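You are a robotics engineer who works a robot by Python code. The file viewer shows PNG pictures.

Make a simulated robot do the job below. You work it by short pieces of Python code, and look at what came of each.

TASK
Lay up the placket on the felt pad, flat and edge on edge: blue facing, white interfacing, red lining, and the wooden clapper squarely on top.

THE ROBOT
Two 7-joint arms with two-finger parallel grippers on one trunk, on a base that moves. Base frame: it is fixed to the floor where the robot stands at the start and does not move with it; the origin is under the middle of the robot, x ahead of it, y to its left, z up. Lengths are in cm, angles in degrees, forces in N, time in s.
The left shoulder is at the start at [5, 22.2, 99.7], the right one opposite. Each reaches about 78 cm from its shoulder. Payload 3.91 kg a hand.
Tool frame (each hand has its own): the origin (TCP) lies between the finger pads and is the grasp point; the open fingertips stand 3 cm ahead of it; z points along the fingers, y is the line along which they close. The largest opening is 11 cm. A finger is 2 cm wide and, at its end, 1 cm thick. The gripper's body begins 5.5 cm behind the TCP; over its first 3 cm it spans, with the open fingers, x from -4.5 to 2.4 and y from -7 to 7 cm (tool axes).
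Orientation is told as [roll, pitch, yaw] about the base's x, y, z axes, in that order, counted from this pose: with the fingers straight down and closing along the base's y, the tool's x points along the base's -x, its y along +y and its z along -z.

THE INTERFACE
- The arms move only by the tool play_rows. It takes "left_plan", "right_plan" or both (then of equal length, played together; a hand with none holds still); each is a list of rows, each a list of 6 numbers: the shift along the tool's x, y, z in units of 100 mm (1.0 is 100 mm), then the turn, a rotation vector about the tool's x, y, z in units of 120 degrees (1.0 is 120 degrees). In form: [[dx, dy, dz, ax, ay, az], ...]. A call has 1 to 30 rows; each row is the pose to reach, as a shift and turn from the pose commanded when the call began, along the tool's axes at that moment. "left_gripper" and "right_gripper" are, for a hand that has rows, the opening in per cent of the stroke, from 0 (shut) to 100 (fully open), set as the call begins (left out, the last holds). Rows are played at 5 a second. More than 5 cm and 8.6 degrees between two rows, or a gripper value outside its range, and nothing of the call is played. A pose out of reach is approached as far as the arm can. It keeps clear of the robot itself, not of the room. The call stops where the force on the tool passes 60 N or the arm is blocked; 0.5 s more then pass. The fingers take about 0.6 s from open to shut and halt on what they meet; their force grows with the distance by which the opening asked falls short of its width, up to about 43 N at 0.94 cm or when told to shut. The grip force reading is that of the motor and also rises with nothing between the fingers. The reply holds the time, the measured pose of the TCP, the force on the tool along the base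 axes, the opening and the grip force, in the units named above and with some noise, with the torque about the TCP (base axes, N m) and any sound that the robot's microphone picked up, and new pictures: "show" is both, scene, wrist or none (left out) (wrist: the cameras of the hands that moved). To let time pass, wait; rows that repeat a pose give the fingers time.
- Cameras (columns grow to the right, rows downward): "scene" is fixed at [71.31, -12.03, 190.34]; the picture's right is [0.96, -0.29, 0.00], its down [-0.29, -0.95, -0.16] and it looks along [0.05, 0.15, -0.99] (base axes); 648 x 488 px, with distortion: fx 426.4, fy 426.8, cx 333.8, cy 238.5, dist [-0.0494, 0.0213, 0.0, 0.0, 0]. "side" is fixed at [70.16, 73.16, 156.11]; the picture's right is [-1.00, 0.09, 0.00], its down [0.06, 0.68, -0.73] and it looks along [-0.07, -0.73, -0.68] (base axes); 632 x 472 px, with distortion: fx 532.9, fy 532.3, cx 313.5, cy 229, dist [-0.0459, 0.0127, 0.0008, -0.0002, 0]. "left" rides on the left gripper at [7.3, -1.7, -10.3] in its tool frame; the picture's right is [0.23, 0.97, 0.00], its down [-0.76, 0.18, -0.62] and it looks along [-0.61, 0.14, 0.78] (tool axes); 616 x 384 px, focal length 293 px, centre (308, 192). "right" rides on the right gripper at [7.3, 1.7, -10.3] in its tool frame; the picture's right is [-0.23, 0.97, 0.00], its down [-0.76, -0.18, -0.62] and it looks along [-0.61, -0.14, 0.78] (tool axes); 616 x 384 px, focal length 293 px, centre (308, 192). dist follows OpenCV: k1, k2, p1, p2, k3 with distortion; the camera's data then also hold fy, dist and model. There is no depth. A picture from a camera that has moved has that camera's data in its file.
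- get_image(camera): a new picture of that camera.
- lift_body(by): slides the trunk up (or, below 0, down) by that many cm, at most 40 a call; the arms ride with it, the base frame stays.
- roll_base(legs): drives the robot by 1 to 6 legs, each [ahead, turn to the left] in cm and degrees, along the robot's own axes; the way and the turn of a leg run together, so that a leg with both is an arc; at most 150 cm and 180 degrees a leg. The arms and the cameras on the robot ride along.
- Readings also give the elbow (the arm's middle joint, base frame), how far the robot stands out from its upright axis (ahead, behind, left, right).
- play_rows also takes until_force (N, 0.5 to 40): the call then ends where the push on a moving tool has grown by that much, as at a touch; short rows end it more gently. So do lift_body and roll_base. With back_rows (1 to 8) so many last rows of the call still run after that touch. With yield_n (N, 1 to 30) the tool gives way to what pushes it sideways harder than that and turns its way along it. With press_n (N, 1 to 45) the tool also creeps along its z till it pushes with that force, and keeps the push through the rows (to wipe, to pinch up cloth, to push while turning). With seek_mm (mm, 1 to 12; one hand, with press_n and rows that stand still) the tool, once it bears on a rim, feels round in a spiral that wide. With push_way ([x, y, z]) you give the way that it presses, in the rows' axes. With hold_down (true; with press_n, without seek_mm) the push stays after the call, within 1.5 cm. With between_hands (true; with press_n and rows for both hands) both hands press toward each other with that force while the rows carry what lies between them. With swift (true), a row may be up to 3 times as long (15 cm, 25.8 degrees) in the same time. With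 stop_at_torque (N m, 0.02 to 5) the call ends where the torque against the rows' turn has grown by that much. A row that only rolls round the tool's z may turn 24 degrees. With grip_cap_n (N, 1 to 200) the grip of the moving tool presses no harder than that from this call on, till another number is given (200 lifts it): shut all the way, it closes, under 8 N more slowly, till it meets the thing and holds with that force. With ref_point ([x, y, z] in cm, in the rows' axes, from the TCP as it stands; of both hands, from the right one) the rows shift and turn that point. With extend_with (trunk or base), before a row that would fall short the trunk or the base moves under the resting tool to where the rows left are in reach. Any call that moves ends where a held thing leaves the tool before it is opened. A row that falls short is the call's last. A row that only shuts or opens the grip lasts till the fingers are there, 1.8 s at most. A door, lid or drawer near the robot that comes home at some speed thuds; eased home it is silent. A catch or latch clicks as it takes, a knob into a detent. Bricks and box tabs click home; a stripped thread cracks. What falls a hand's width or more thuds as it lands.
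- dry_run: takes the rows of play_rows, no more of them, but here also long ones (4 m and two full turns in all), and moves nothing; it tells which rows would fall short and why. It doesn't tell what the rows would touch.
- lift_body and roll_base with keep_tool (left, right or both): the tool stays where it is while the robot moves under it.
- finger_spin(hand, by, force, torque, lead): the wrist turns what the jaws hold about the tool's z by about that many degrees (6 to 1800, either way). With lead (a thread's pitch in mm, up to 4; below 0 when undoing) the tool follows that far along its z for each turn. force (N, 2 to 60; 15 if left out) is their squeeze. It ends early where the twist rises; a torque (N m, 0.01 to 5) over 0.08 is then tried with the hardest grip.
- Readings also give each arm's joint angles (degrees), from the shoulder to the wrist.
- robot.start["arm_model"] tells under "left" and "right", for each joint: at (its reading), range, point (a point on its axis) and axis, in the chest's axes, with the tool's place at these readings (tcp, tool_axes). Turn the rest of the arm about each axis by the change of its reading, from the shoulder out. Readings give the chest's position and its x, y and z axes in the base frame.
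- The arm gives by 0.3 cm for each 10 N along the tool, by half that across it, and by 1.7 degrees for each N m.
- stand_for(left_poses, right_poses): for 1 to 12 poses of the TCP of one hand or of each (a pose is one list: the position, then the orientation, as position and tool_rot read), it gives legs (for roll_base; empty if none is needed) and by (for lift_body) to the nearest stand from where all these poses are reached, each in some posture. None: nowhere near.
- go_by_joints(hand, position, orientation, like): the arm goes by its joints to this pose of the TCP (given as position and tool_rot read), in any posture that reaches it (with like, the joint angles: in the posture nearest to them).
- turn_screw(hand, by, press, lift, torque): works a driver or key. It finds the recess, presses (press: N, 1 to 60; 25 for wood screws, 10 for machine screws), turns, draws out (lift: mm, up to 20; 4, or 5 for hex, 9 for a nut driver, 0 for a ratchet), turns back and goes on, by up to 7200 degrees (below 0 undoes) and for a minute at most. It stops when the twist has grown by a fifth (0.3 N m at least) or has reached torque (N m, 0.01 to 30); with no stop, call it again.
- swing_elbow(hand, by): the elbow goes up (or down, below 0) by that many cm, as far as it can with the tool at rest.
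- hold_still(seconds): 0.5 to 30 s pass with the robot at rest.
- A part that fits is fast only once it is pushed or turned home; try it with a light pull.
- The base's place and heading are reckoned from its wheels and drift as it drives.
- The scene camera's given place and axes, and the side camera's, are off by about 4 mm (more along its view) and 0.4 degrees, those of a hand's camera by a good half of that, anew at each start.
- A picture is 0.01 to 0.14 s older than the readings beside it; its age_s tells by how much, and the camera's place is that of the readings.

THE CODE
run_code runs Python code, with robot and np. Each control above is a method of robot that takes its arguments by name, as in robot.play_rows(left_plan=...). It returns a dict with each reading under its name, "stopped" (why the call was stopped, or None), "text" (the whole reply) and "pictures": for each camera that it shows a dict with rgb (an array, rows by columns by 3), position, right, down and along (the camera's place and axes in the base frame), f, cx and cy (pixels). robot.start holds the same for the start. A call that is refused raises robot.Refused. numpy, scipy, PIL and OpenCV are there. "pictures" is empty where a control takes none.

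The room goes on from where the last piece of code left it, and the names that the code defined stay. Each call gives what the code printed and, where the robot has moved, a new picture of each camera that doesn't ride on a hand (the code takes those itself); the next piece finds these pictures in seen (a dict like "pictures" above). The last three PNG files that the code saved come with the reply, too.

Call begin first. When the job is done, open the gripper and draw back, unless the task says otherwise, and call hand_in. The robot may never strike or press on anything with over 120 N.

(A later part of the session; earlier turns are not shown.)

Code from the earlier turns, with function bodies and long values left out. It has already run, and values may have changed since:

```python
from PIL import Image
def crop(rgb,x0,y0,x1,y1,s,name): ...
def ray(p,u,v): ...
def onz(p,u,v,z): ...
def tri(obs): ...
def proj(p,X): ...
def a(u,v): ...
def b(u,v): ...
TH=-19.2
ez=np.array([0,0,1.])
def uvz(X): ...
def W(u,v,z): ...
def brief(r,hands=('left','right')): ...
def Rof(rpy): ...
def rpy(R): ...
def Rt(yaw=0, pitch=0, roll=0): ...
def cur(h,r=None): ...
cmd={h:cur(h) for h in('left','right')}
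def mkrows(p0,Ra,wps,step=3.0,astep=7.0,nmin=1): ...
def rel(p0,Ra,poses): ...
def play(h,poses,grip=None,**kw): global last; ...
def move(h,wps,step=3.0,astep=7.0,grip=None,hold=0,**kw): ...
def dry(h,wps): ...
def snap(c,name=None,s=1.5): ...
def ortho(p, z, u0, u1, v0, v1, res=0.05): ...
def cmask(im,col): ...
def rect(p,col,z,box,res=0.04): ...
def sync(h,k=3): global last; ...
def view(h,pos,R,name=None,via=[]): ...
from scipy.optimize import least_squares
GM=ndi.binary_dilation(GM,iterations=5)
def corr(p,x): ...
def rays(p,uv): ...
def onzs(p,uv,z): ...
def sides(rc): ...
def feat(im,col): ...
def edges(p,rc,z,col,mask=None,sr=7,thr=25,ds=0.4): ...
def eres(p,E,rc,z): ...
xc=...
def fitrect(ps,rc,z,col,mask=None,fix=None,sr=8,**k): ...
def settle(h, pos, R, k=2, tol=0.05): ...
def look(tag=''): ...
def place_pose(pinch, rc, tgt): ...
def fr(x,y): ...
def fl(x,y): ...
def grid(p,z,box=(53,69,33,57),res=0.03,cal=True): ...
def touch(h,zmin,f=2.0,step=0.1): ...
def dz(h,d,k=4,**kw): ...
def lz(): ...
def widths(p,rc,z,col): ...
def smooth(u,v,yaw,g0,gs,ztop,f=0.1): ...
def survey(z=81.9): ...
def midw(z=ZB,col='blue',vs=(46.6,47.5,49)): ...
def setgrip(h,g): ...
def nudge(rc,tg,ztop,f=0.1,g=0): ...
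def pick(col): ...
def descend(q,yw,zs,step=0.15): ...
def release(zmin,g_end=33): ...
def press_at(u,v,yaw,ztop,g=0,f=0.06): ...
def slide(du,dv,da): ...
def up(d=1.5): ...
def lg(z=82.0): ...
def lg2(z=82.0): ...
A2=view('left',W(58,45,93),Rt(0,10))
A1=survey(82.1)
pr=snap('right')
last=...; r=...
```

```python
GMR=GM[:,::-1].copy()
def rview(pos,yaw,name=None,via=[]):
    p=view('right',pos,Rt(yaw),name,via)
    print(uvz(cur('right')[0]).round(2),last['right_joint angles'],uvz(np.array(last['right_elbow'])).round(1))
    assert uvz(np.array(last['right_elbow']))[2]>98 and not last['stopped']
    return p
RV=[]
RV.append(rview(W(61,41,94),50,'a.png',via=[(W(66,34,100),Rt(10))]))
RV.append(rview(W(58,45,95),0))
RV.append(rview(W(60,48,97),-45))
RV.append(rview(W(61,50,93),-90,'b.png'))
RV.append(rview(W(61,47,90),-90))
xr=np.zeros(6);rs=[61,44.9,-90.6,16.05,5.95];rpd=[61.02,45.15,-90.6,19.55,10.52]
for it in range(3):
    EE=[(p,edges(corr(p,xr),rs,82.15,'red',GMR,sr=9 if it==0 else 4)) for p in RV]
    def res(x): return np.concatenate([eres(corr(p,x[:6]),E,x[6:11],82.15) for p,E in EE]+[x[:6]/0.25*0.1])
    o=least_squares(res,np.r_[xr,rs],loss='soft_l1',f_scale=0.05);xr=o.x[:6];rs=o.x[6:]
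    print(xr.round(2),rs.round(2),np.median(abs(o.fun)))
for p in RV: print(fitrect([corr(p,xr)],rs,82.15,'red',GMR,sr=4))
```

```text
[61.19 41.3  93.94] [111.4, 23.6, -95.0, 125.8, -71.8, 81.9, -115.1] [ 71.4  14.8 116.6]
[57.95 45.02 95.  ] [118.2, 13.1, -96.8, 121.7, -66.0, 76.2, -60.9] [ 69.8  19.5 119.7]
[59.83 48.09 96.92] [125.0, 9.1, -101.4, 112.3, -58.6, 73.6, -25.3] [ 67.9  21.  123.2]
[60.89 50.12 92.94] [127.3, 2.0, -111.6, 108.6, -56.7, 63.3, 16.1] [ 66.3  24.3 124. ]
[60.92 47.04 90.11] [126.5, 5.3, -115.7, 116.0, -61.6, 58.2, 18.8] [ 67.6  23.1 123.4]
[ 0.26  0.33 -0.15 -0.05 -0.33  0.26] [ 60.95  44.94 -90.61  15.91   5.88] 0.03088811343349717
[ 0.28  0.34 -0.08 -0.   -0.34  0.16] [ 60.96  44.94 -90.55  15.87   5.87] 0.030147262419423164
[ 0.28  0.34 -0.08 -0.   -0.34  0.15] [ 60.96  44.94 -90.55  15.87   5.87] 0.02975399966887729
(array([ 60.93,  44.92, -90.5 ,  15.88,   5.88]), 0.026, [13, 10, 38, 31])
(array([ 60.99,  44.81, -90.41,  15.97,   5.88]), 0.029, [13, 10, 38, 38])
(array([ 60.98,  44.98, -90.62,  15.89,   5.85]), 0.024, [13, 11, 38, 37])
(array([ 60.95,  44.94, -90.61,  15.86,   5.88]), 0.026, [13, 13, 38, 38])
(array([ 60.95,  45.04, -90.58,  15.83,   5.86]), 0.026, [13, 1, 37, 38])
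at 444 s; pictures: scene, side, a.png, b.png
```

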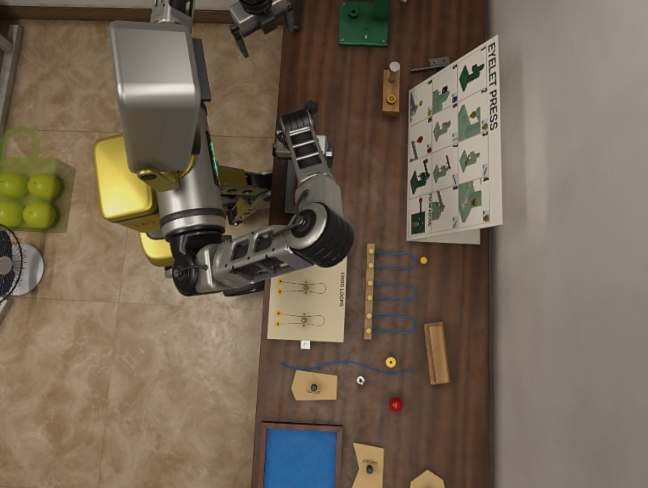

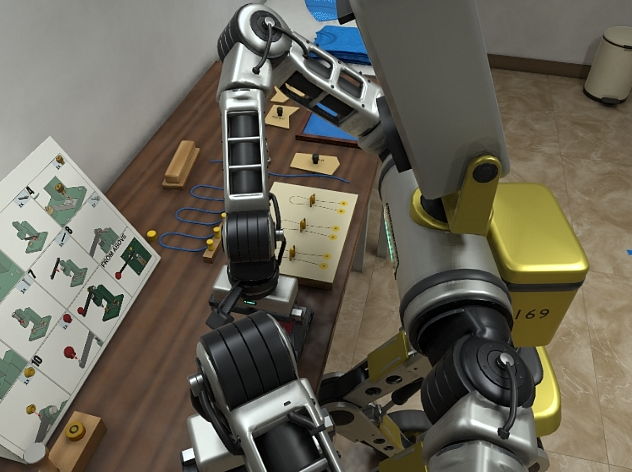

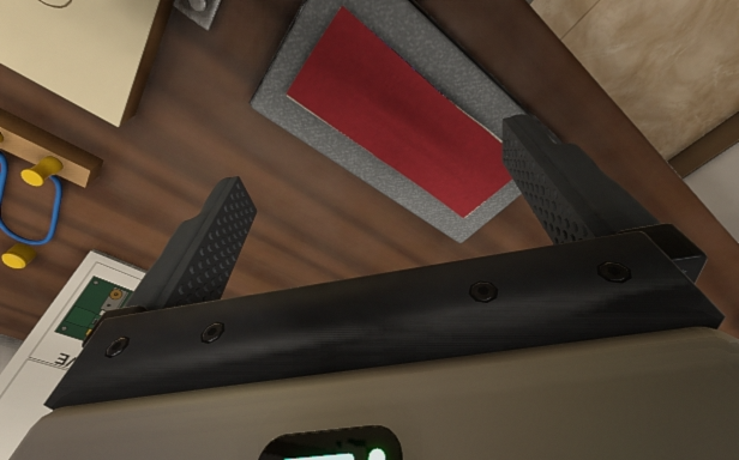

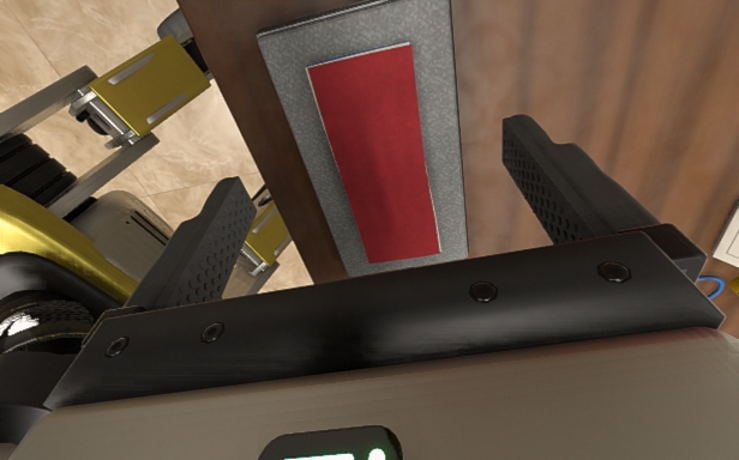

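```python
STACK=[60.96,44.98,-90.5]
C1=rview(W(88,3,97),-10,'a.png',via=[(W(62,44,98),Rt(-85)),(W(74,14,99),Rt(-50))])
C2=rview(W(94,7,96),-82,'b.png')
ims=[grid(corr(C2,xr),z,box=(88,103,-10,12),res=0.03,cal=False) for z in(81.3,83.7)]
ims2=[grid(corr(C1,xr),z,box=(88,103,-10,12),res=0.03,cal=False) for z in(81.3,83.7)]
Image.fromarray(np.hstack([np.vstack(ims),np.vstack(ims2)])).save('c.png')
```

```text
[88.06  2.92 97.19] [124.8, 69.3, -119.1, 79.1, -79.7, 95.9, -147.8] [ 60.7  -5.9 112.7]
[93.99  7.02 96.21] [119.2, 53.1, -124.4, 61.6, -70.3, 89.5, -79.8] [ 66.2   0.2 114.9]
at 452 s; pictures: scene, side, a.png, b.png, c.png
```

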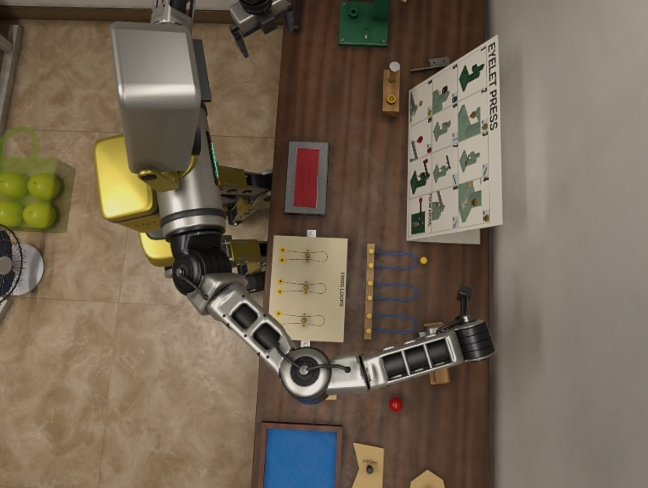

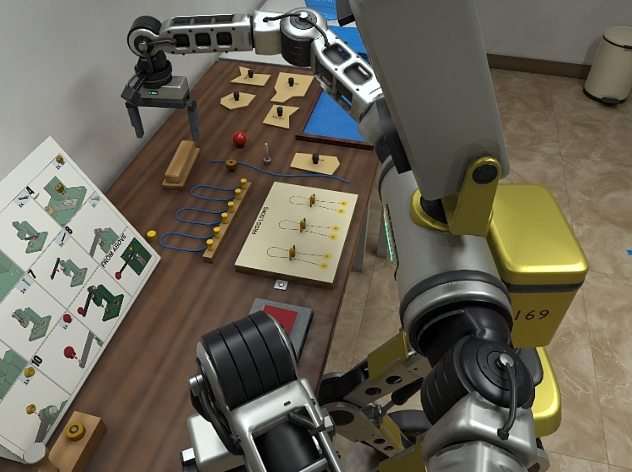

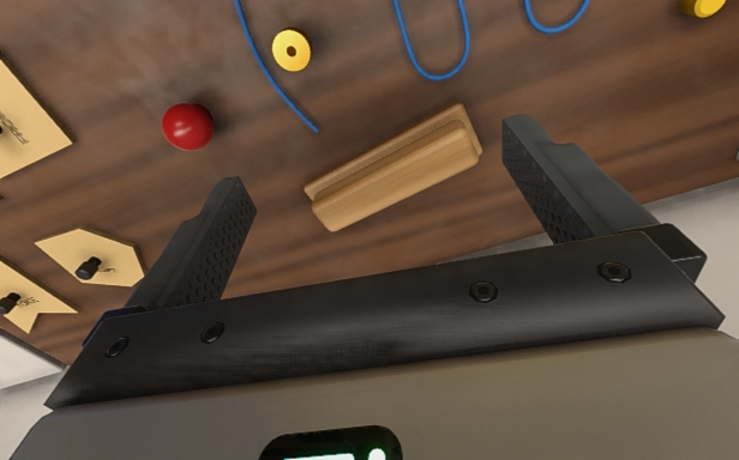

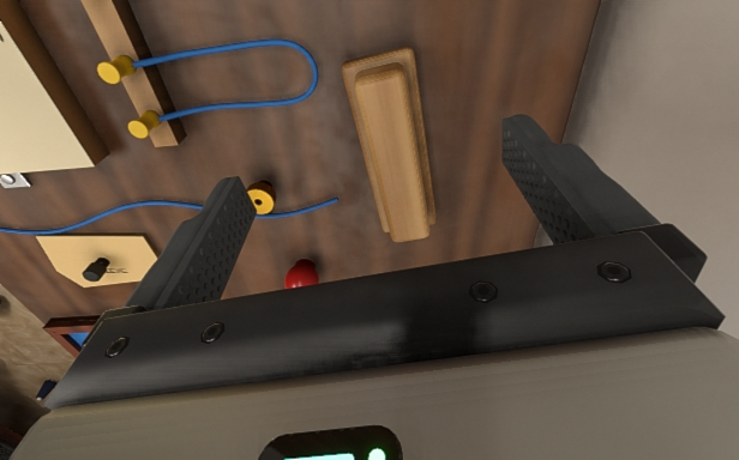

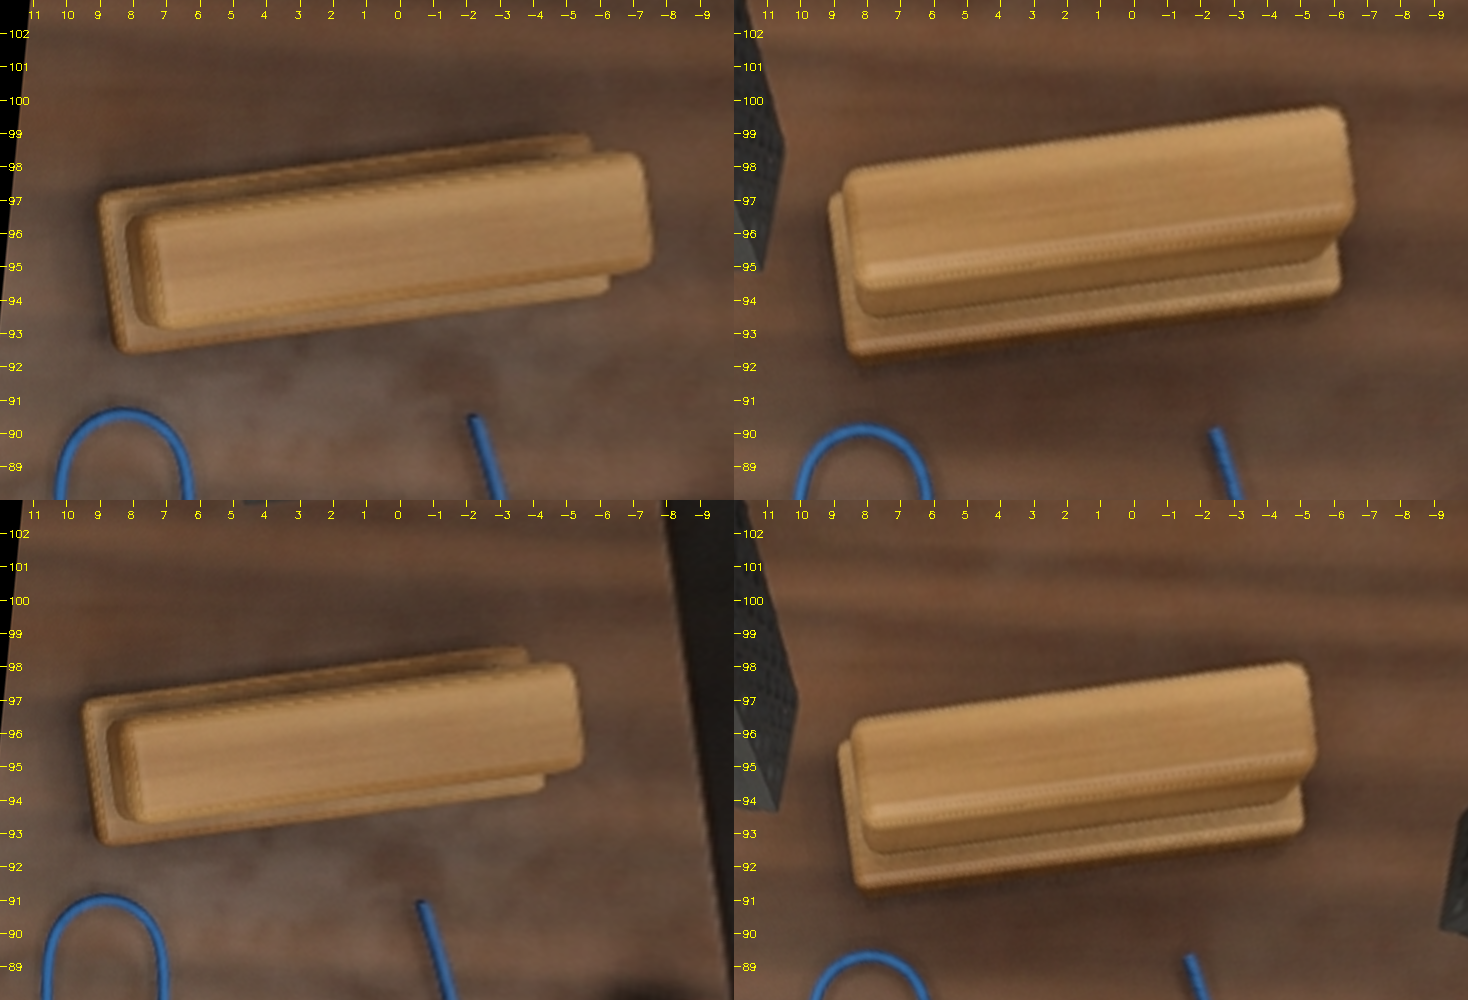

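```python
CL=[95.7,1.38,-82.9]
r=move('right',(W(CL[0],CL[1],91),Rt(CL[2])),step=1.5,hold=2)
setgrip('right',52)
r=move('right',(W(CL[0],CL[1],88),Rt(CL[2])),step=0.8,hold=3);brief(r,['right'])
p,R=cmd['right'];e=W(CL[0],CL[1],88)-cur('right')[0];e[2]=0
r=move('right',(p+0.7*e-3.2*ez,R),step=0.4,until_force=5);brief(r,['right'])
r=dz('right',0,k=3);brief(r,['right'])
G0=snap('right');Image.fromarray(G0['rgb'][::-1,::-1]).resize((1232,768),Image.BICUBIC).save('r.png')
Image.fromarray(grid(corr(G0,xr),81.3,box=(88,103,-10,12),res=0.03,cal=False)).save('a.png')
```

```text
grip 5.72
stopped: None t 456.5
right uvz [95.72  1.57 88.22] rot [0.2, 0.1, -102.1] F [-0.6, 0.4, 0.3] w 5.72 gf 0.0 j [107.0, 54.3, -123.5, 50.7, -69.9, 81.3, -90.1] elb [ 67.3  -0.2 110.6]
stopped: None t 458.8
right uvz [95.73  1.37 84.93] rot [0.2, 0.0, -102.3] F [0.5, 0.6, -0.1] w 5.72 gf 0.1 j [102.7, 54.5, -123.0, 50.8, -69.6, 77.4, -90.2] elb [ 6.730e+01 -1.000e-01  1.092e+02]
stopped: None t 459.5
right uvz [95.72  1.34 84.92] rot [0.2, -0.1, -102.1] F [-0.1, 0.0, -0.4] w 5.72 gf 0.1 j [102.7, 54.5, -123.0, 50.7, -69.6, 77.4, -90.3] elb [ 6.730e+01 -1.000e-01  1.092e+02]
at 460 s; pictures: scene, side, r.png, a.png
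```

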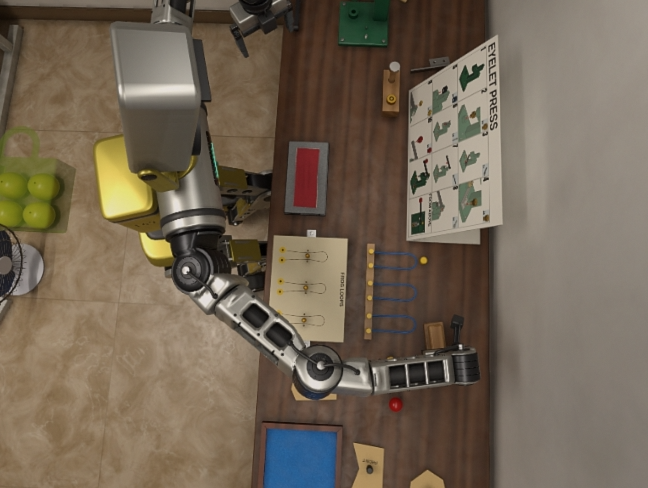

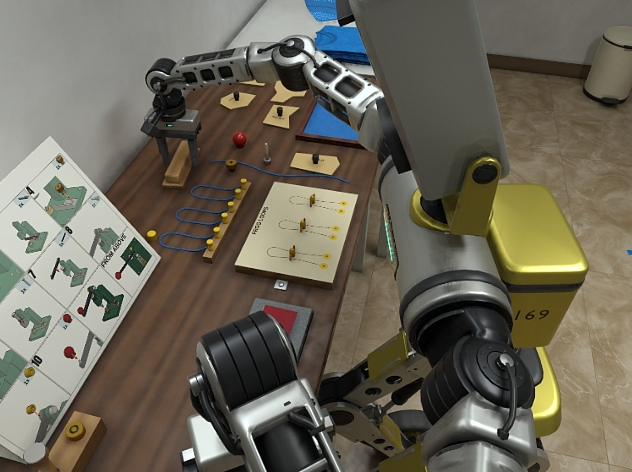

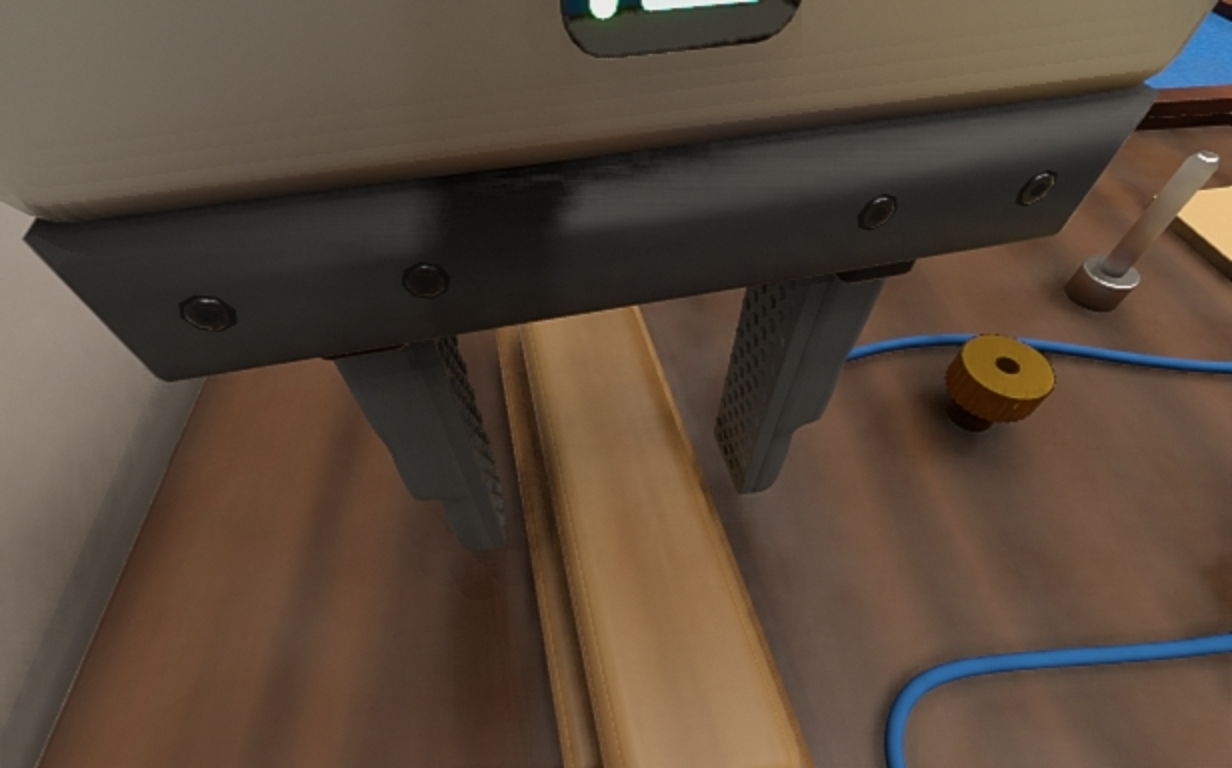

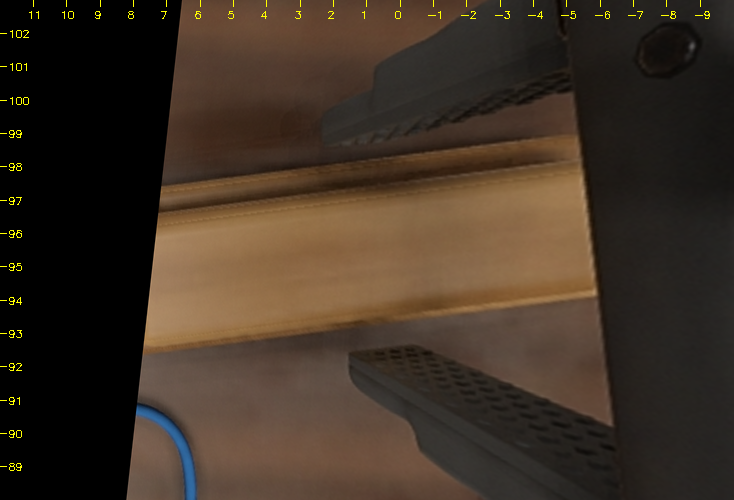

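```python
r=dz('right',0,k=12,grip=0,grip_cap_n=30);r=dz('right',0,k=4);brief(r,['right'])
gpose=cur('right')
G1=snap('right')
p,R=cmd['right']
r=move('right',(p+2*ez,R),step=0.3)
r=move('right',(p+10*ez-W(3,0,0),R),step=1.0,hold=6);brief(r,['right']);print(r['right_ft_torque'])
G2=snap('right')
Image.fromarray(np.vstack([G1['rgb'][::-1,::-1],G2['rgb'][::-1,::-1]])).resize((924,1152),Image.BICUBIC).save('r.png')
Image.fromarray(grid(corr(G1,xr),81.3,box=(88,103,-10,12),res=0.03,cal=False)).save('a.png')
```

```text
stopped: None t 463.8
right uvz [95.73  1.34 84.93] rot [0.0, 0.0, -102.0] F [-0.6, -0.4, 0.1] w 3.31 gf 25.1 j [102.6, 54.3, -123.0, 50.4, -69.5, 77.6, -90.5] elb [ 67.2   0.4 109.2]
stopped: None t 468.8
right uvz [92.72  1.41 94.88] rot [0.0, 0.0, -102.0] F [0.1, -0.5, -2.3] w 3.31 gf 25.5 j [118.1, 60.6, -121.5, 61.8, -75.2, 90.7, -84.7] elb [ 64.2  -2.7 113. ]
[0.02, 0.0, 0.0]
at 469 s; pictures: scene, side, r.png, a.png
```

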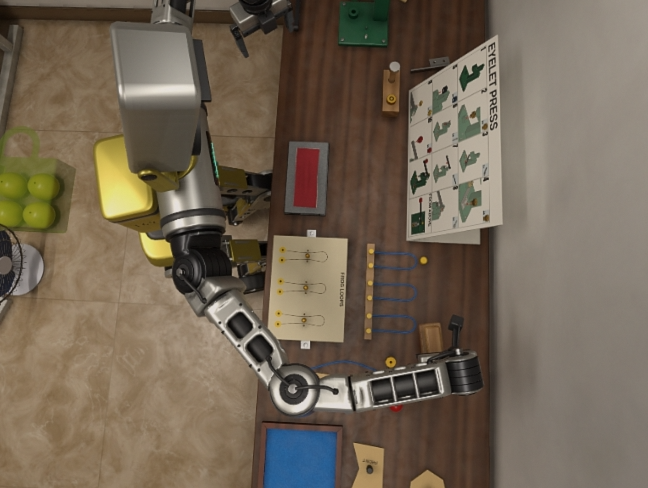

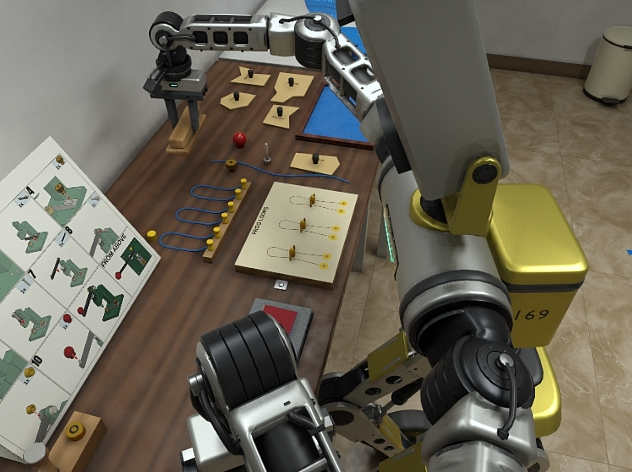

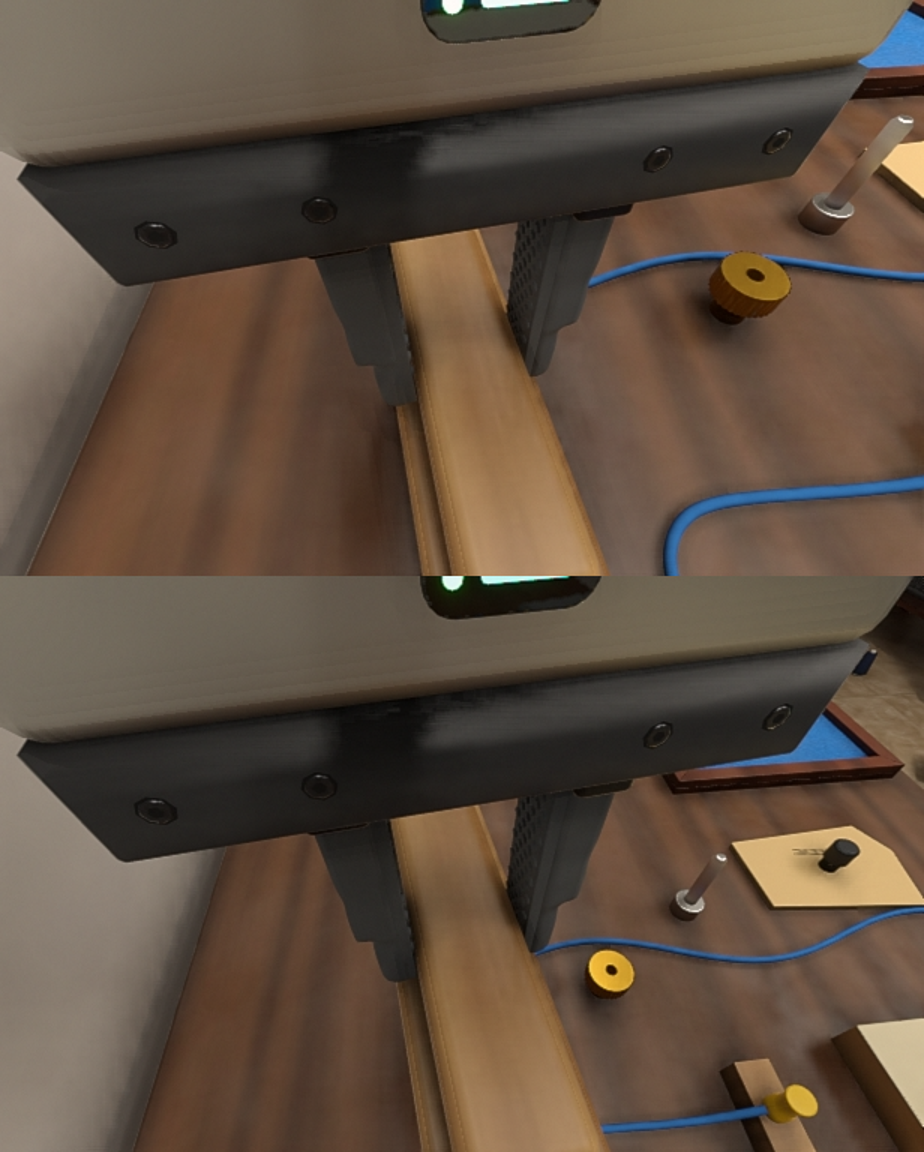

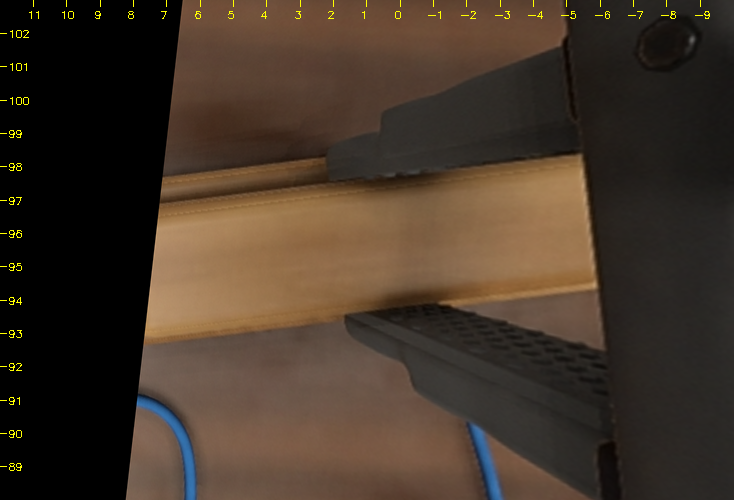

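```python
q,yw=place_pose(gpose,[95.97,1.41,-82.9],STACK);print(q,yw)
r=move('right',[(W(76,12,96),Rt(-85)),(W(64,36,95),Rt(yw)),(W(*q,93),Rt(yw))],step=1.8,hold=1);brief(r,['right'])
r=move('right',[(W(*q,88.8),Rt(yw))],step=0.6,hold=4);brief(r,['right'])
H1=snap('right')
zc_=cur('right')[0][2]-(84.93-81.3)
Image.fromarray(np.vstack([grid(corr(H1,xr),z,box=(54,68,34,56),res=0.03,cal=False) for z in(82.15,zc_)])).save('a.png')
crop(snap('side')['rgb'],190,260,340,430,6,'b.png')
```

```text
[60.70775354 44.93818618] -90.39999999999996
stopped: None t 476.3
right uvz [60.72 44.95 93.08] rot [0.0, -0.3, -109.7] F [0.0, -1.3, -1.2] w 3.31 gf 24.8 j [122.4, 13.4, -106.7, 119.9, -65.1, 68.7, 22.4] elb [ 69.1  19.1 121.9]
stopped: None t 478.6
right uvz [60.92 45.05 88.67] rot [0.0, -0.3, -109.7] F [-0.1, 0.0, -2.4] w 3.31 gf 25.1 j [119.1, 10.8, -112.1, 120.4, -71.0, 63.4, 24.8] elb [ 69.7  20.6 120. ]
at 479 s; pictures: scene, side, a.png, b.png
```

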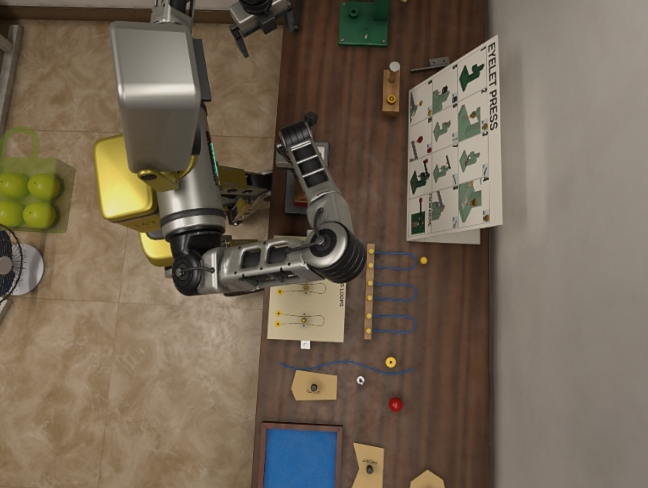

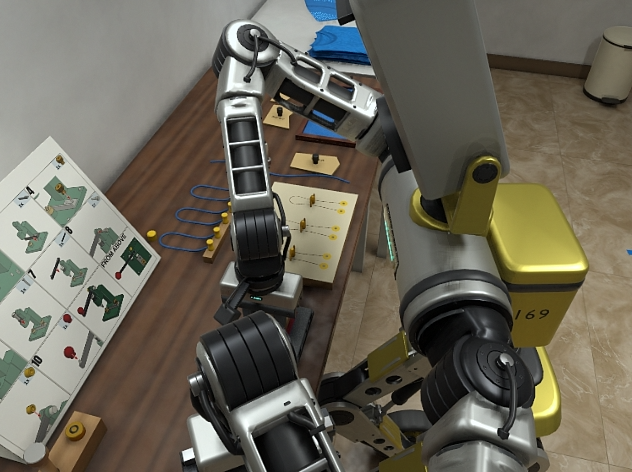

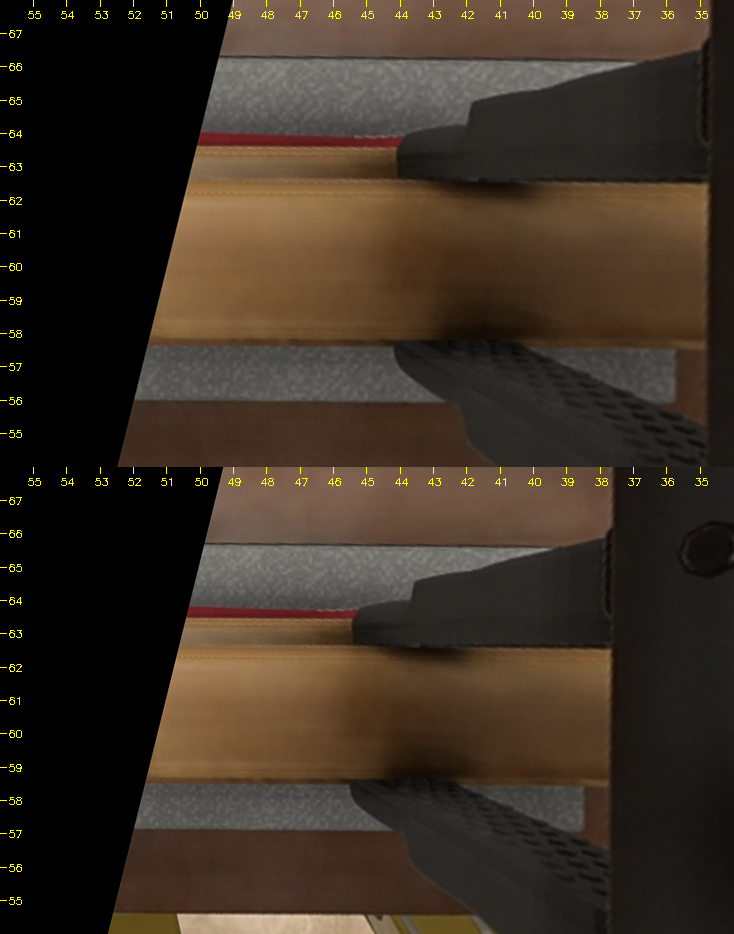

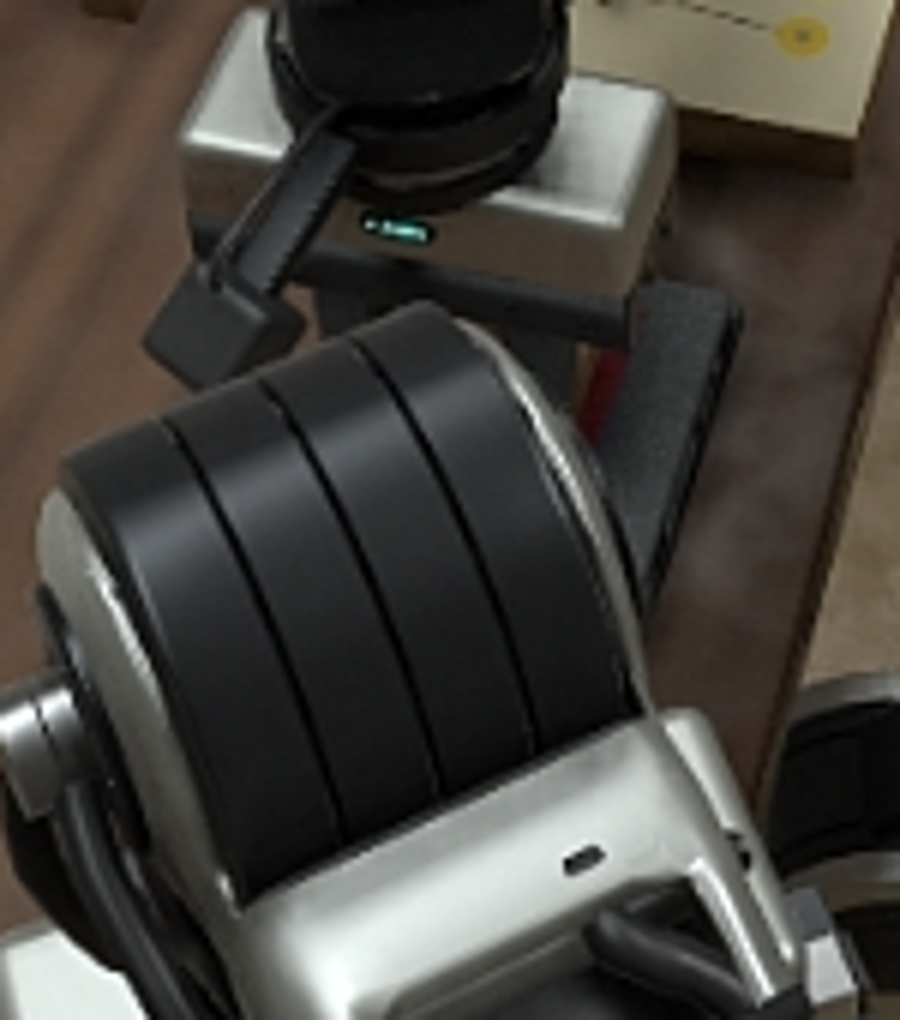

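```python
p,R=cmd['right']
r=move('right',(p+W(0,-0.08,-0.8),R),step=0.15,hold=3);brief(r,['right'])
touch('right',86.6,f=3.0,step=0.08)
r=dz('right',-0.08,k=6);brief(r,['right']);print(r['right_ft_torque'])
H1=snap('right')
zc_=cur('right')[0][2]-(84.93-81.3)
Image.fromarray(np.vstack([grid(corr(H1,xr),z,box=(54,68,34,56),res=0.03,cal=False) for z in(82.15,zc_)])).save('a.png')
```

```text
stopped: None t 480.5
right uvz [60.84 44.97 87.88] rot [0.0, -0.3, -109.7] F [0.6, 0.8, -1.2] w 3.31 gf 25.7 j [118.4, 10.4, -112.9, 120.7, -72.2, 62.5, 25.5] elb [ 69.7  21.  119.7]
touch [60.69 44.96 86.98] [0.4, -0.5, -0.8]
stopped: None t 485.7
right uvz [60.7  44.94 86.93] rot [0.0, -0.2, -109.7] F [0.5, -1.7, 1.9] w 3.31 gf 25.4 j [117.4, 10.0, -114.0, 120.9, -74.0, 61.5, 26.4] elb [ 70.3  21.3 119.3]
[0.06, 0.01, 0.01]
at 486 s; pictures: scene, side, a.png
```

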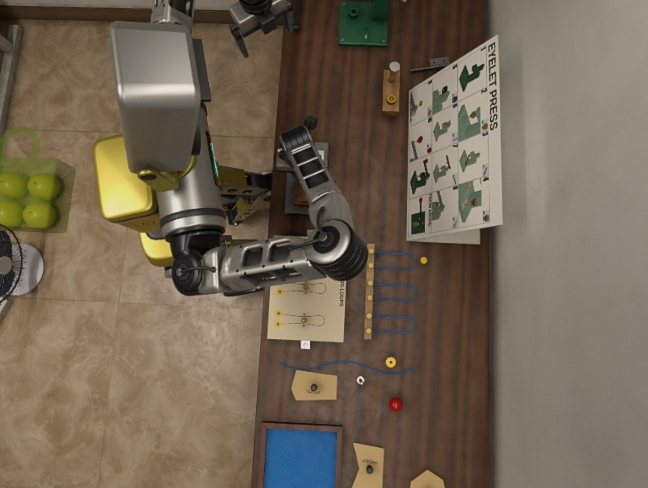

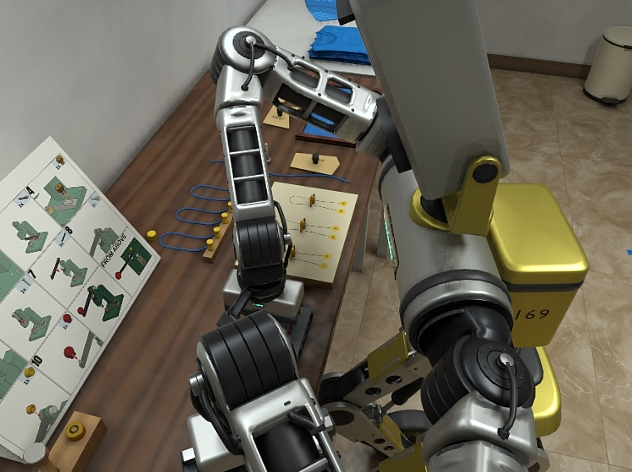

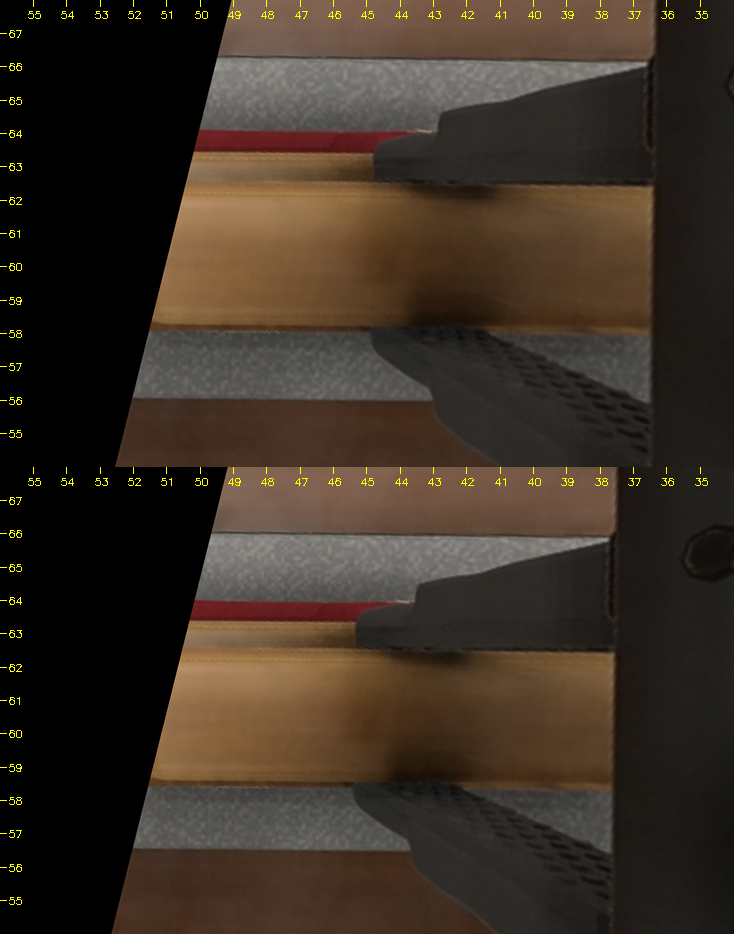

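```python
r=dz('right',0.04,k=3)
r=dz('right',0,k=6,grip=38);brief(r,['right'])
r=dz('right',0,k=5,grip=60);brief(r,['right'])
p,R=cmd['right']
r=move('right',(p+4*ez,R),step=0.5)
r=move('right',(p+8*ez,R),step=1.5,grip=100,grip_cap_n=200)
F1=rview(W(59.5,49,96),-90,'a.png')
F2=rview(W(58,45,96),0,'b.png')
Image.fromarray(np.hstack([np.vstack([grid(corr(F,xr),z,cal=False) for z in(82.1,83.2)]) for F in(F1,F2)])).save('c.png')
```

```text
stopped: None t 488.0
right uvz [60.63 44.95 86.84] rot [0.0, -0.2, -109.7] F [0.6, -0.3, -0.3] w 4.13 gf 0.1 j [117.3, 9.9, -114.2, 120.9, -74.2, 61.3, 26.5] elb [ 70.3  21.3 119.3]
stopped: None t 489.4
right uvz [60.64 44.95 86.84] rot [0.0, -0.2, -109.7] F [-0.5, 0.3, -0.4] w 6.64 gf 0.0 j [117.3, 9.9, -114.2, 120.9, -74.2, 61.3, 26.5] elb [ 70.3  21.3 119.3]
[59.58 48.9  95.91] [124.1, 6.6, -102.3, 111.4, -59.9, 72.1, 21.0] [ 67.9  22.5 122.9]
[57.98 45.08 96.01] [113.5, 14.0, -90.9, 121.2, -68.0, 82.5, -59.3] [ 70.5  19.4 118.1]
at 497 s; pictures: scene, side, a.png, b.png, c.png
```

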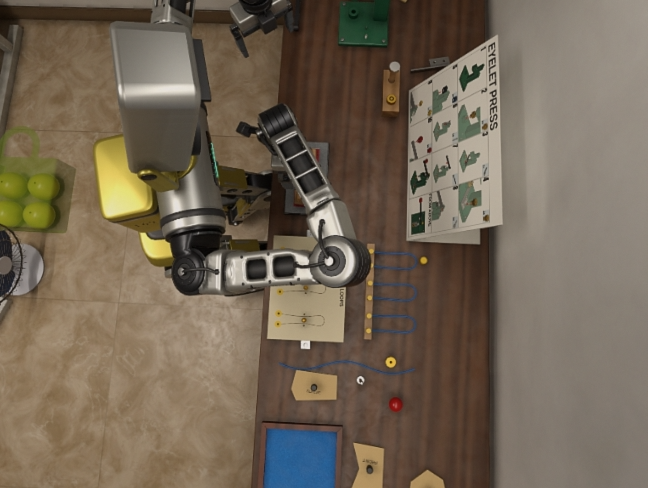

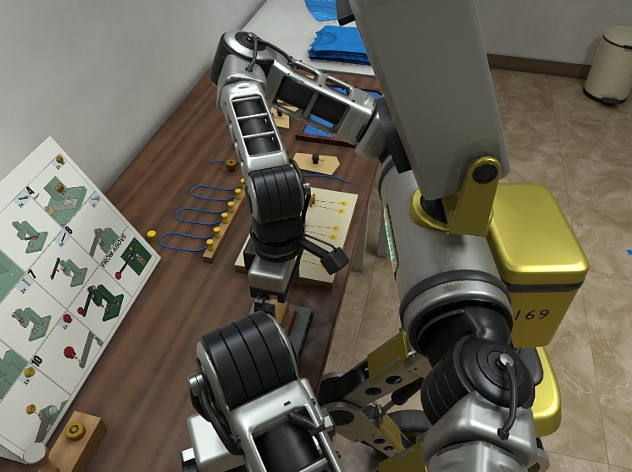

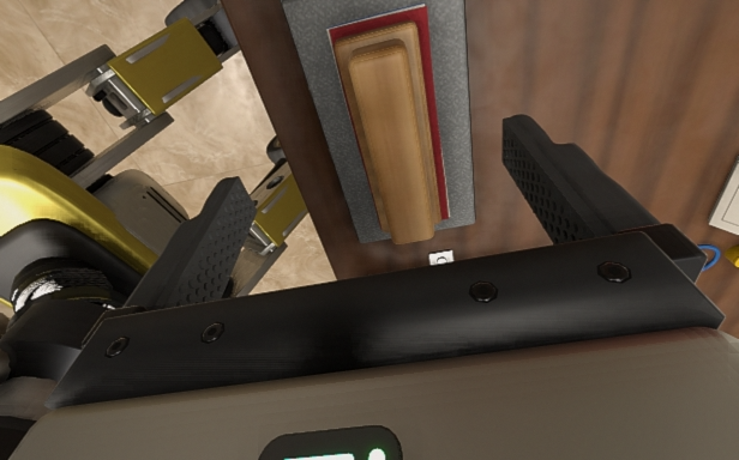

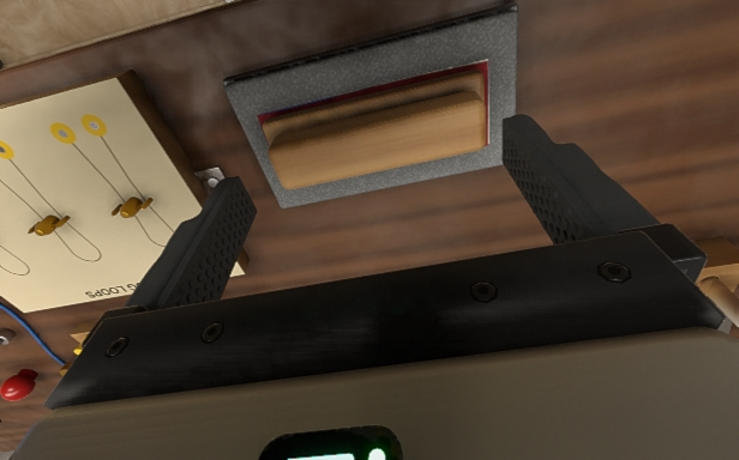

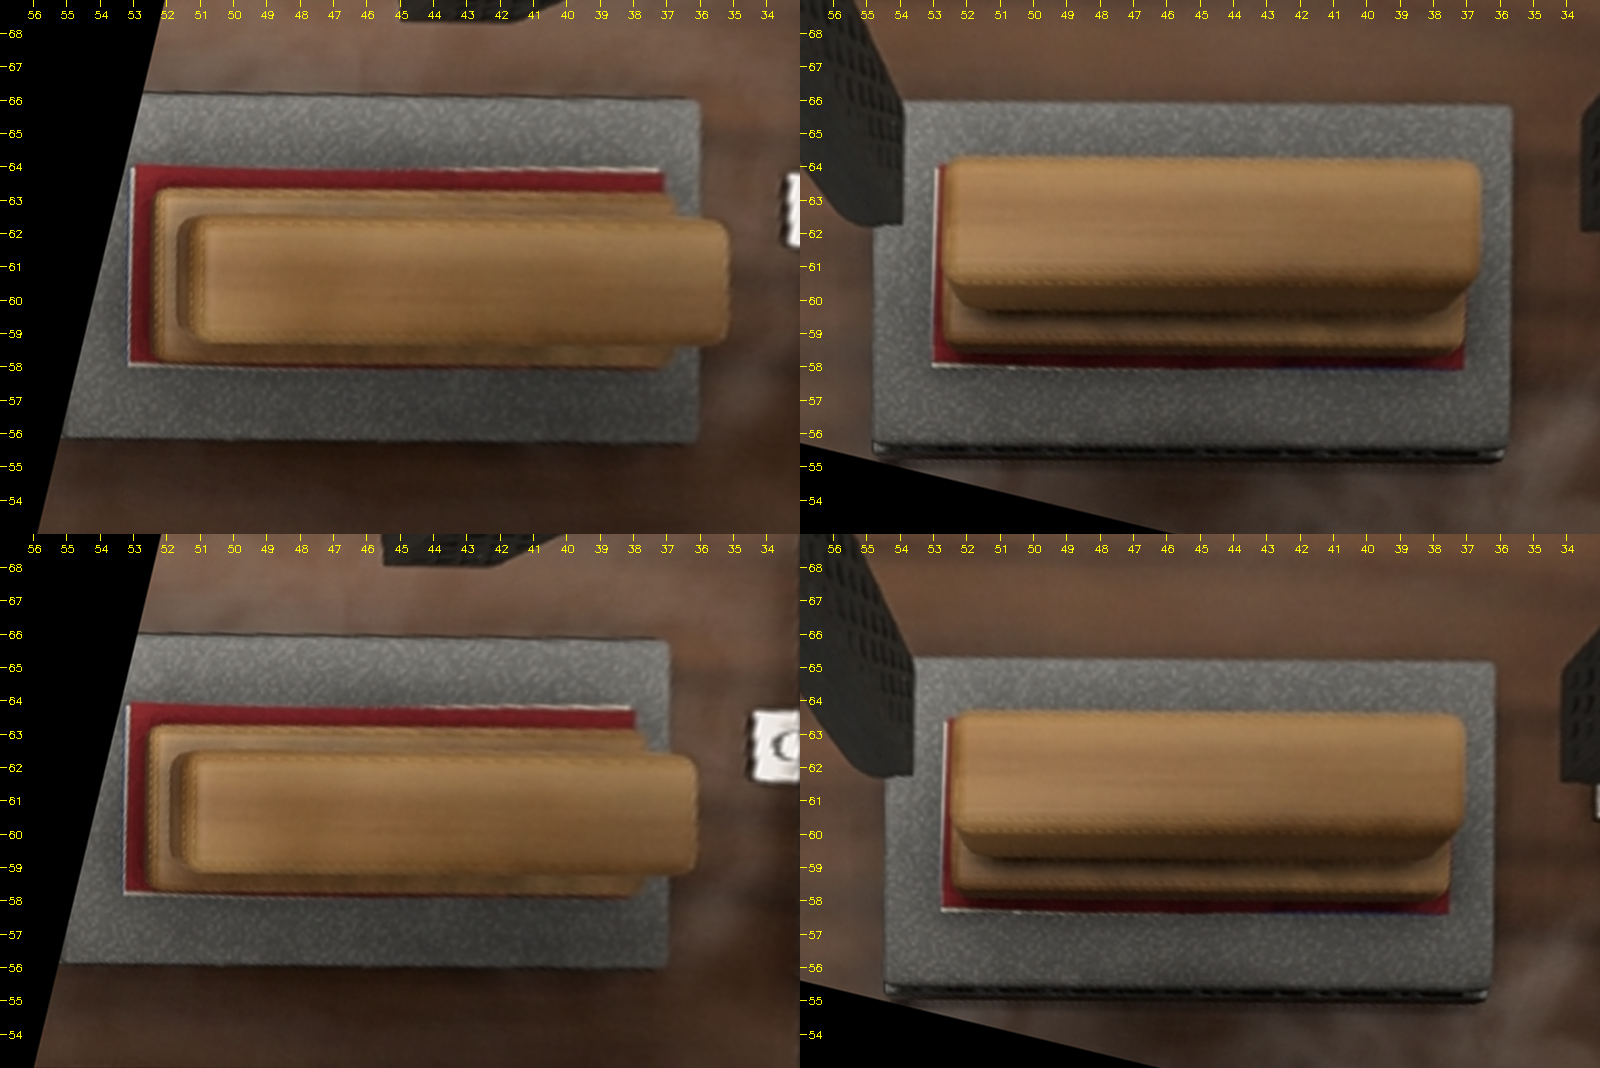

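```python
r=move('right',[(W(60,38,102),Rt(0)),(W(66,14,104),Rt(0))],hold=1);brief(r,['right'])
sync('left',1)
def lview(pos,R,name=None,via=[]):
    p=view('left',pos,R,name,via)
    print(uvz(cur('left')[0]).round(2),last['left_joint angles'],uvz(np.array(last['left_elbow'])).round(1))
    assert uvz(np.array(last['left_elbow']))[2]>98 and not last['stopped']
    return p
print(dry('left',[(W(63,56,101),Rt(-90)),(W(69,46,95),Rt(-170))]))
E1=lview(W(69,46,94),Rt(-170),via=[(W(63,56,101),Rt(-90))])
E2=lview(W(63.5,45,94),Rt(-175))
Image.fromarray(E1['rgb'][::-1,::-1][130:384,100:520]).resize((1470,889),Image.BICUBIC).save('a.png')
Image.fromarray(np.vstack([grid(E1,82.1),grid(E2,82.1)])).save('c.png')
```

```text
stopped: None t 500.6
right uvz [ 65.83  13.84 103.8 ] rot [-0.1, 0.0, -19.3] F [0.1, 0.0, 0.6] w 11.01 gf 0.0 j [121.9, 83.1, -83.5, 131.1, -60.0, 115.1, -109.9] elb [ 55.5  -9.4 109.9]
every row is in reach
[68.96 45.83 94.1 ] [93.7, 13.0, -82.1, 101.5, 95.4, -98.1, -95.8] [ 59.3  72.7 108.8]
[63.22 44.9  93.97] [95.6, 13.9, -81.4, 113.2, 98.8, -97.1, -89.5] [ 58.9  73.  109.3]
at 507 s; pictures: scene, side, a.png, c.png
```

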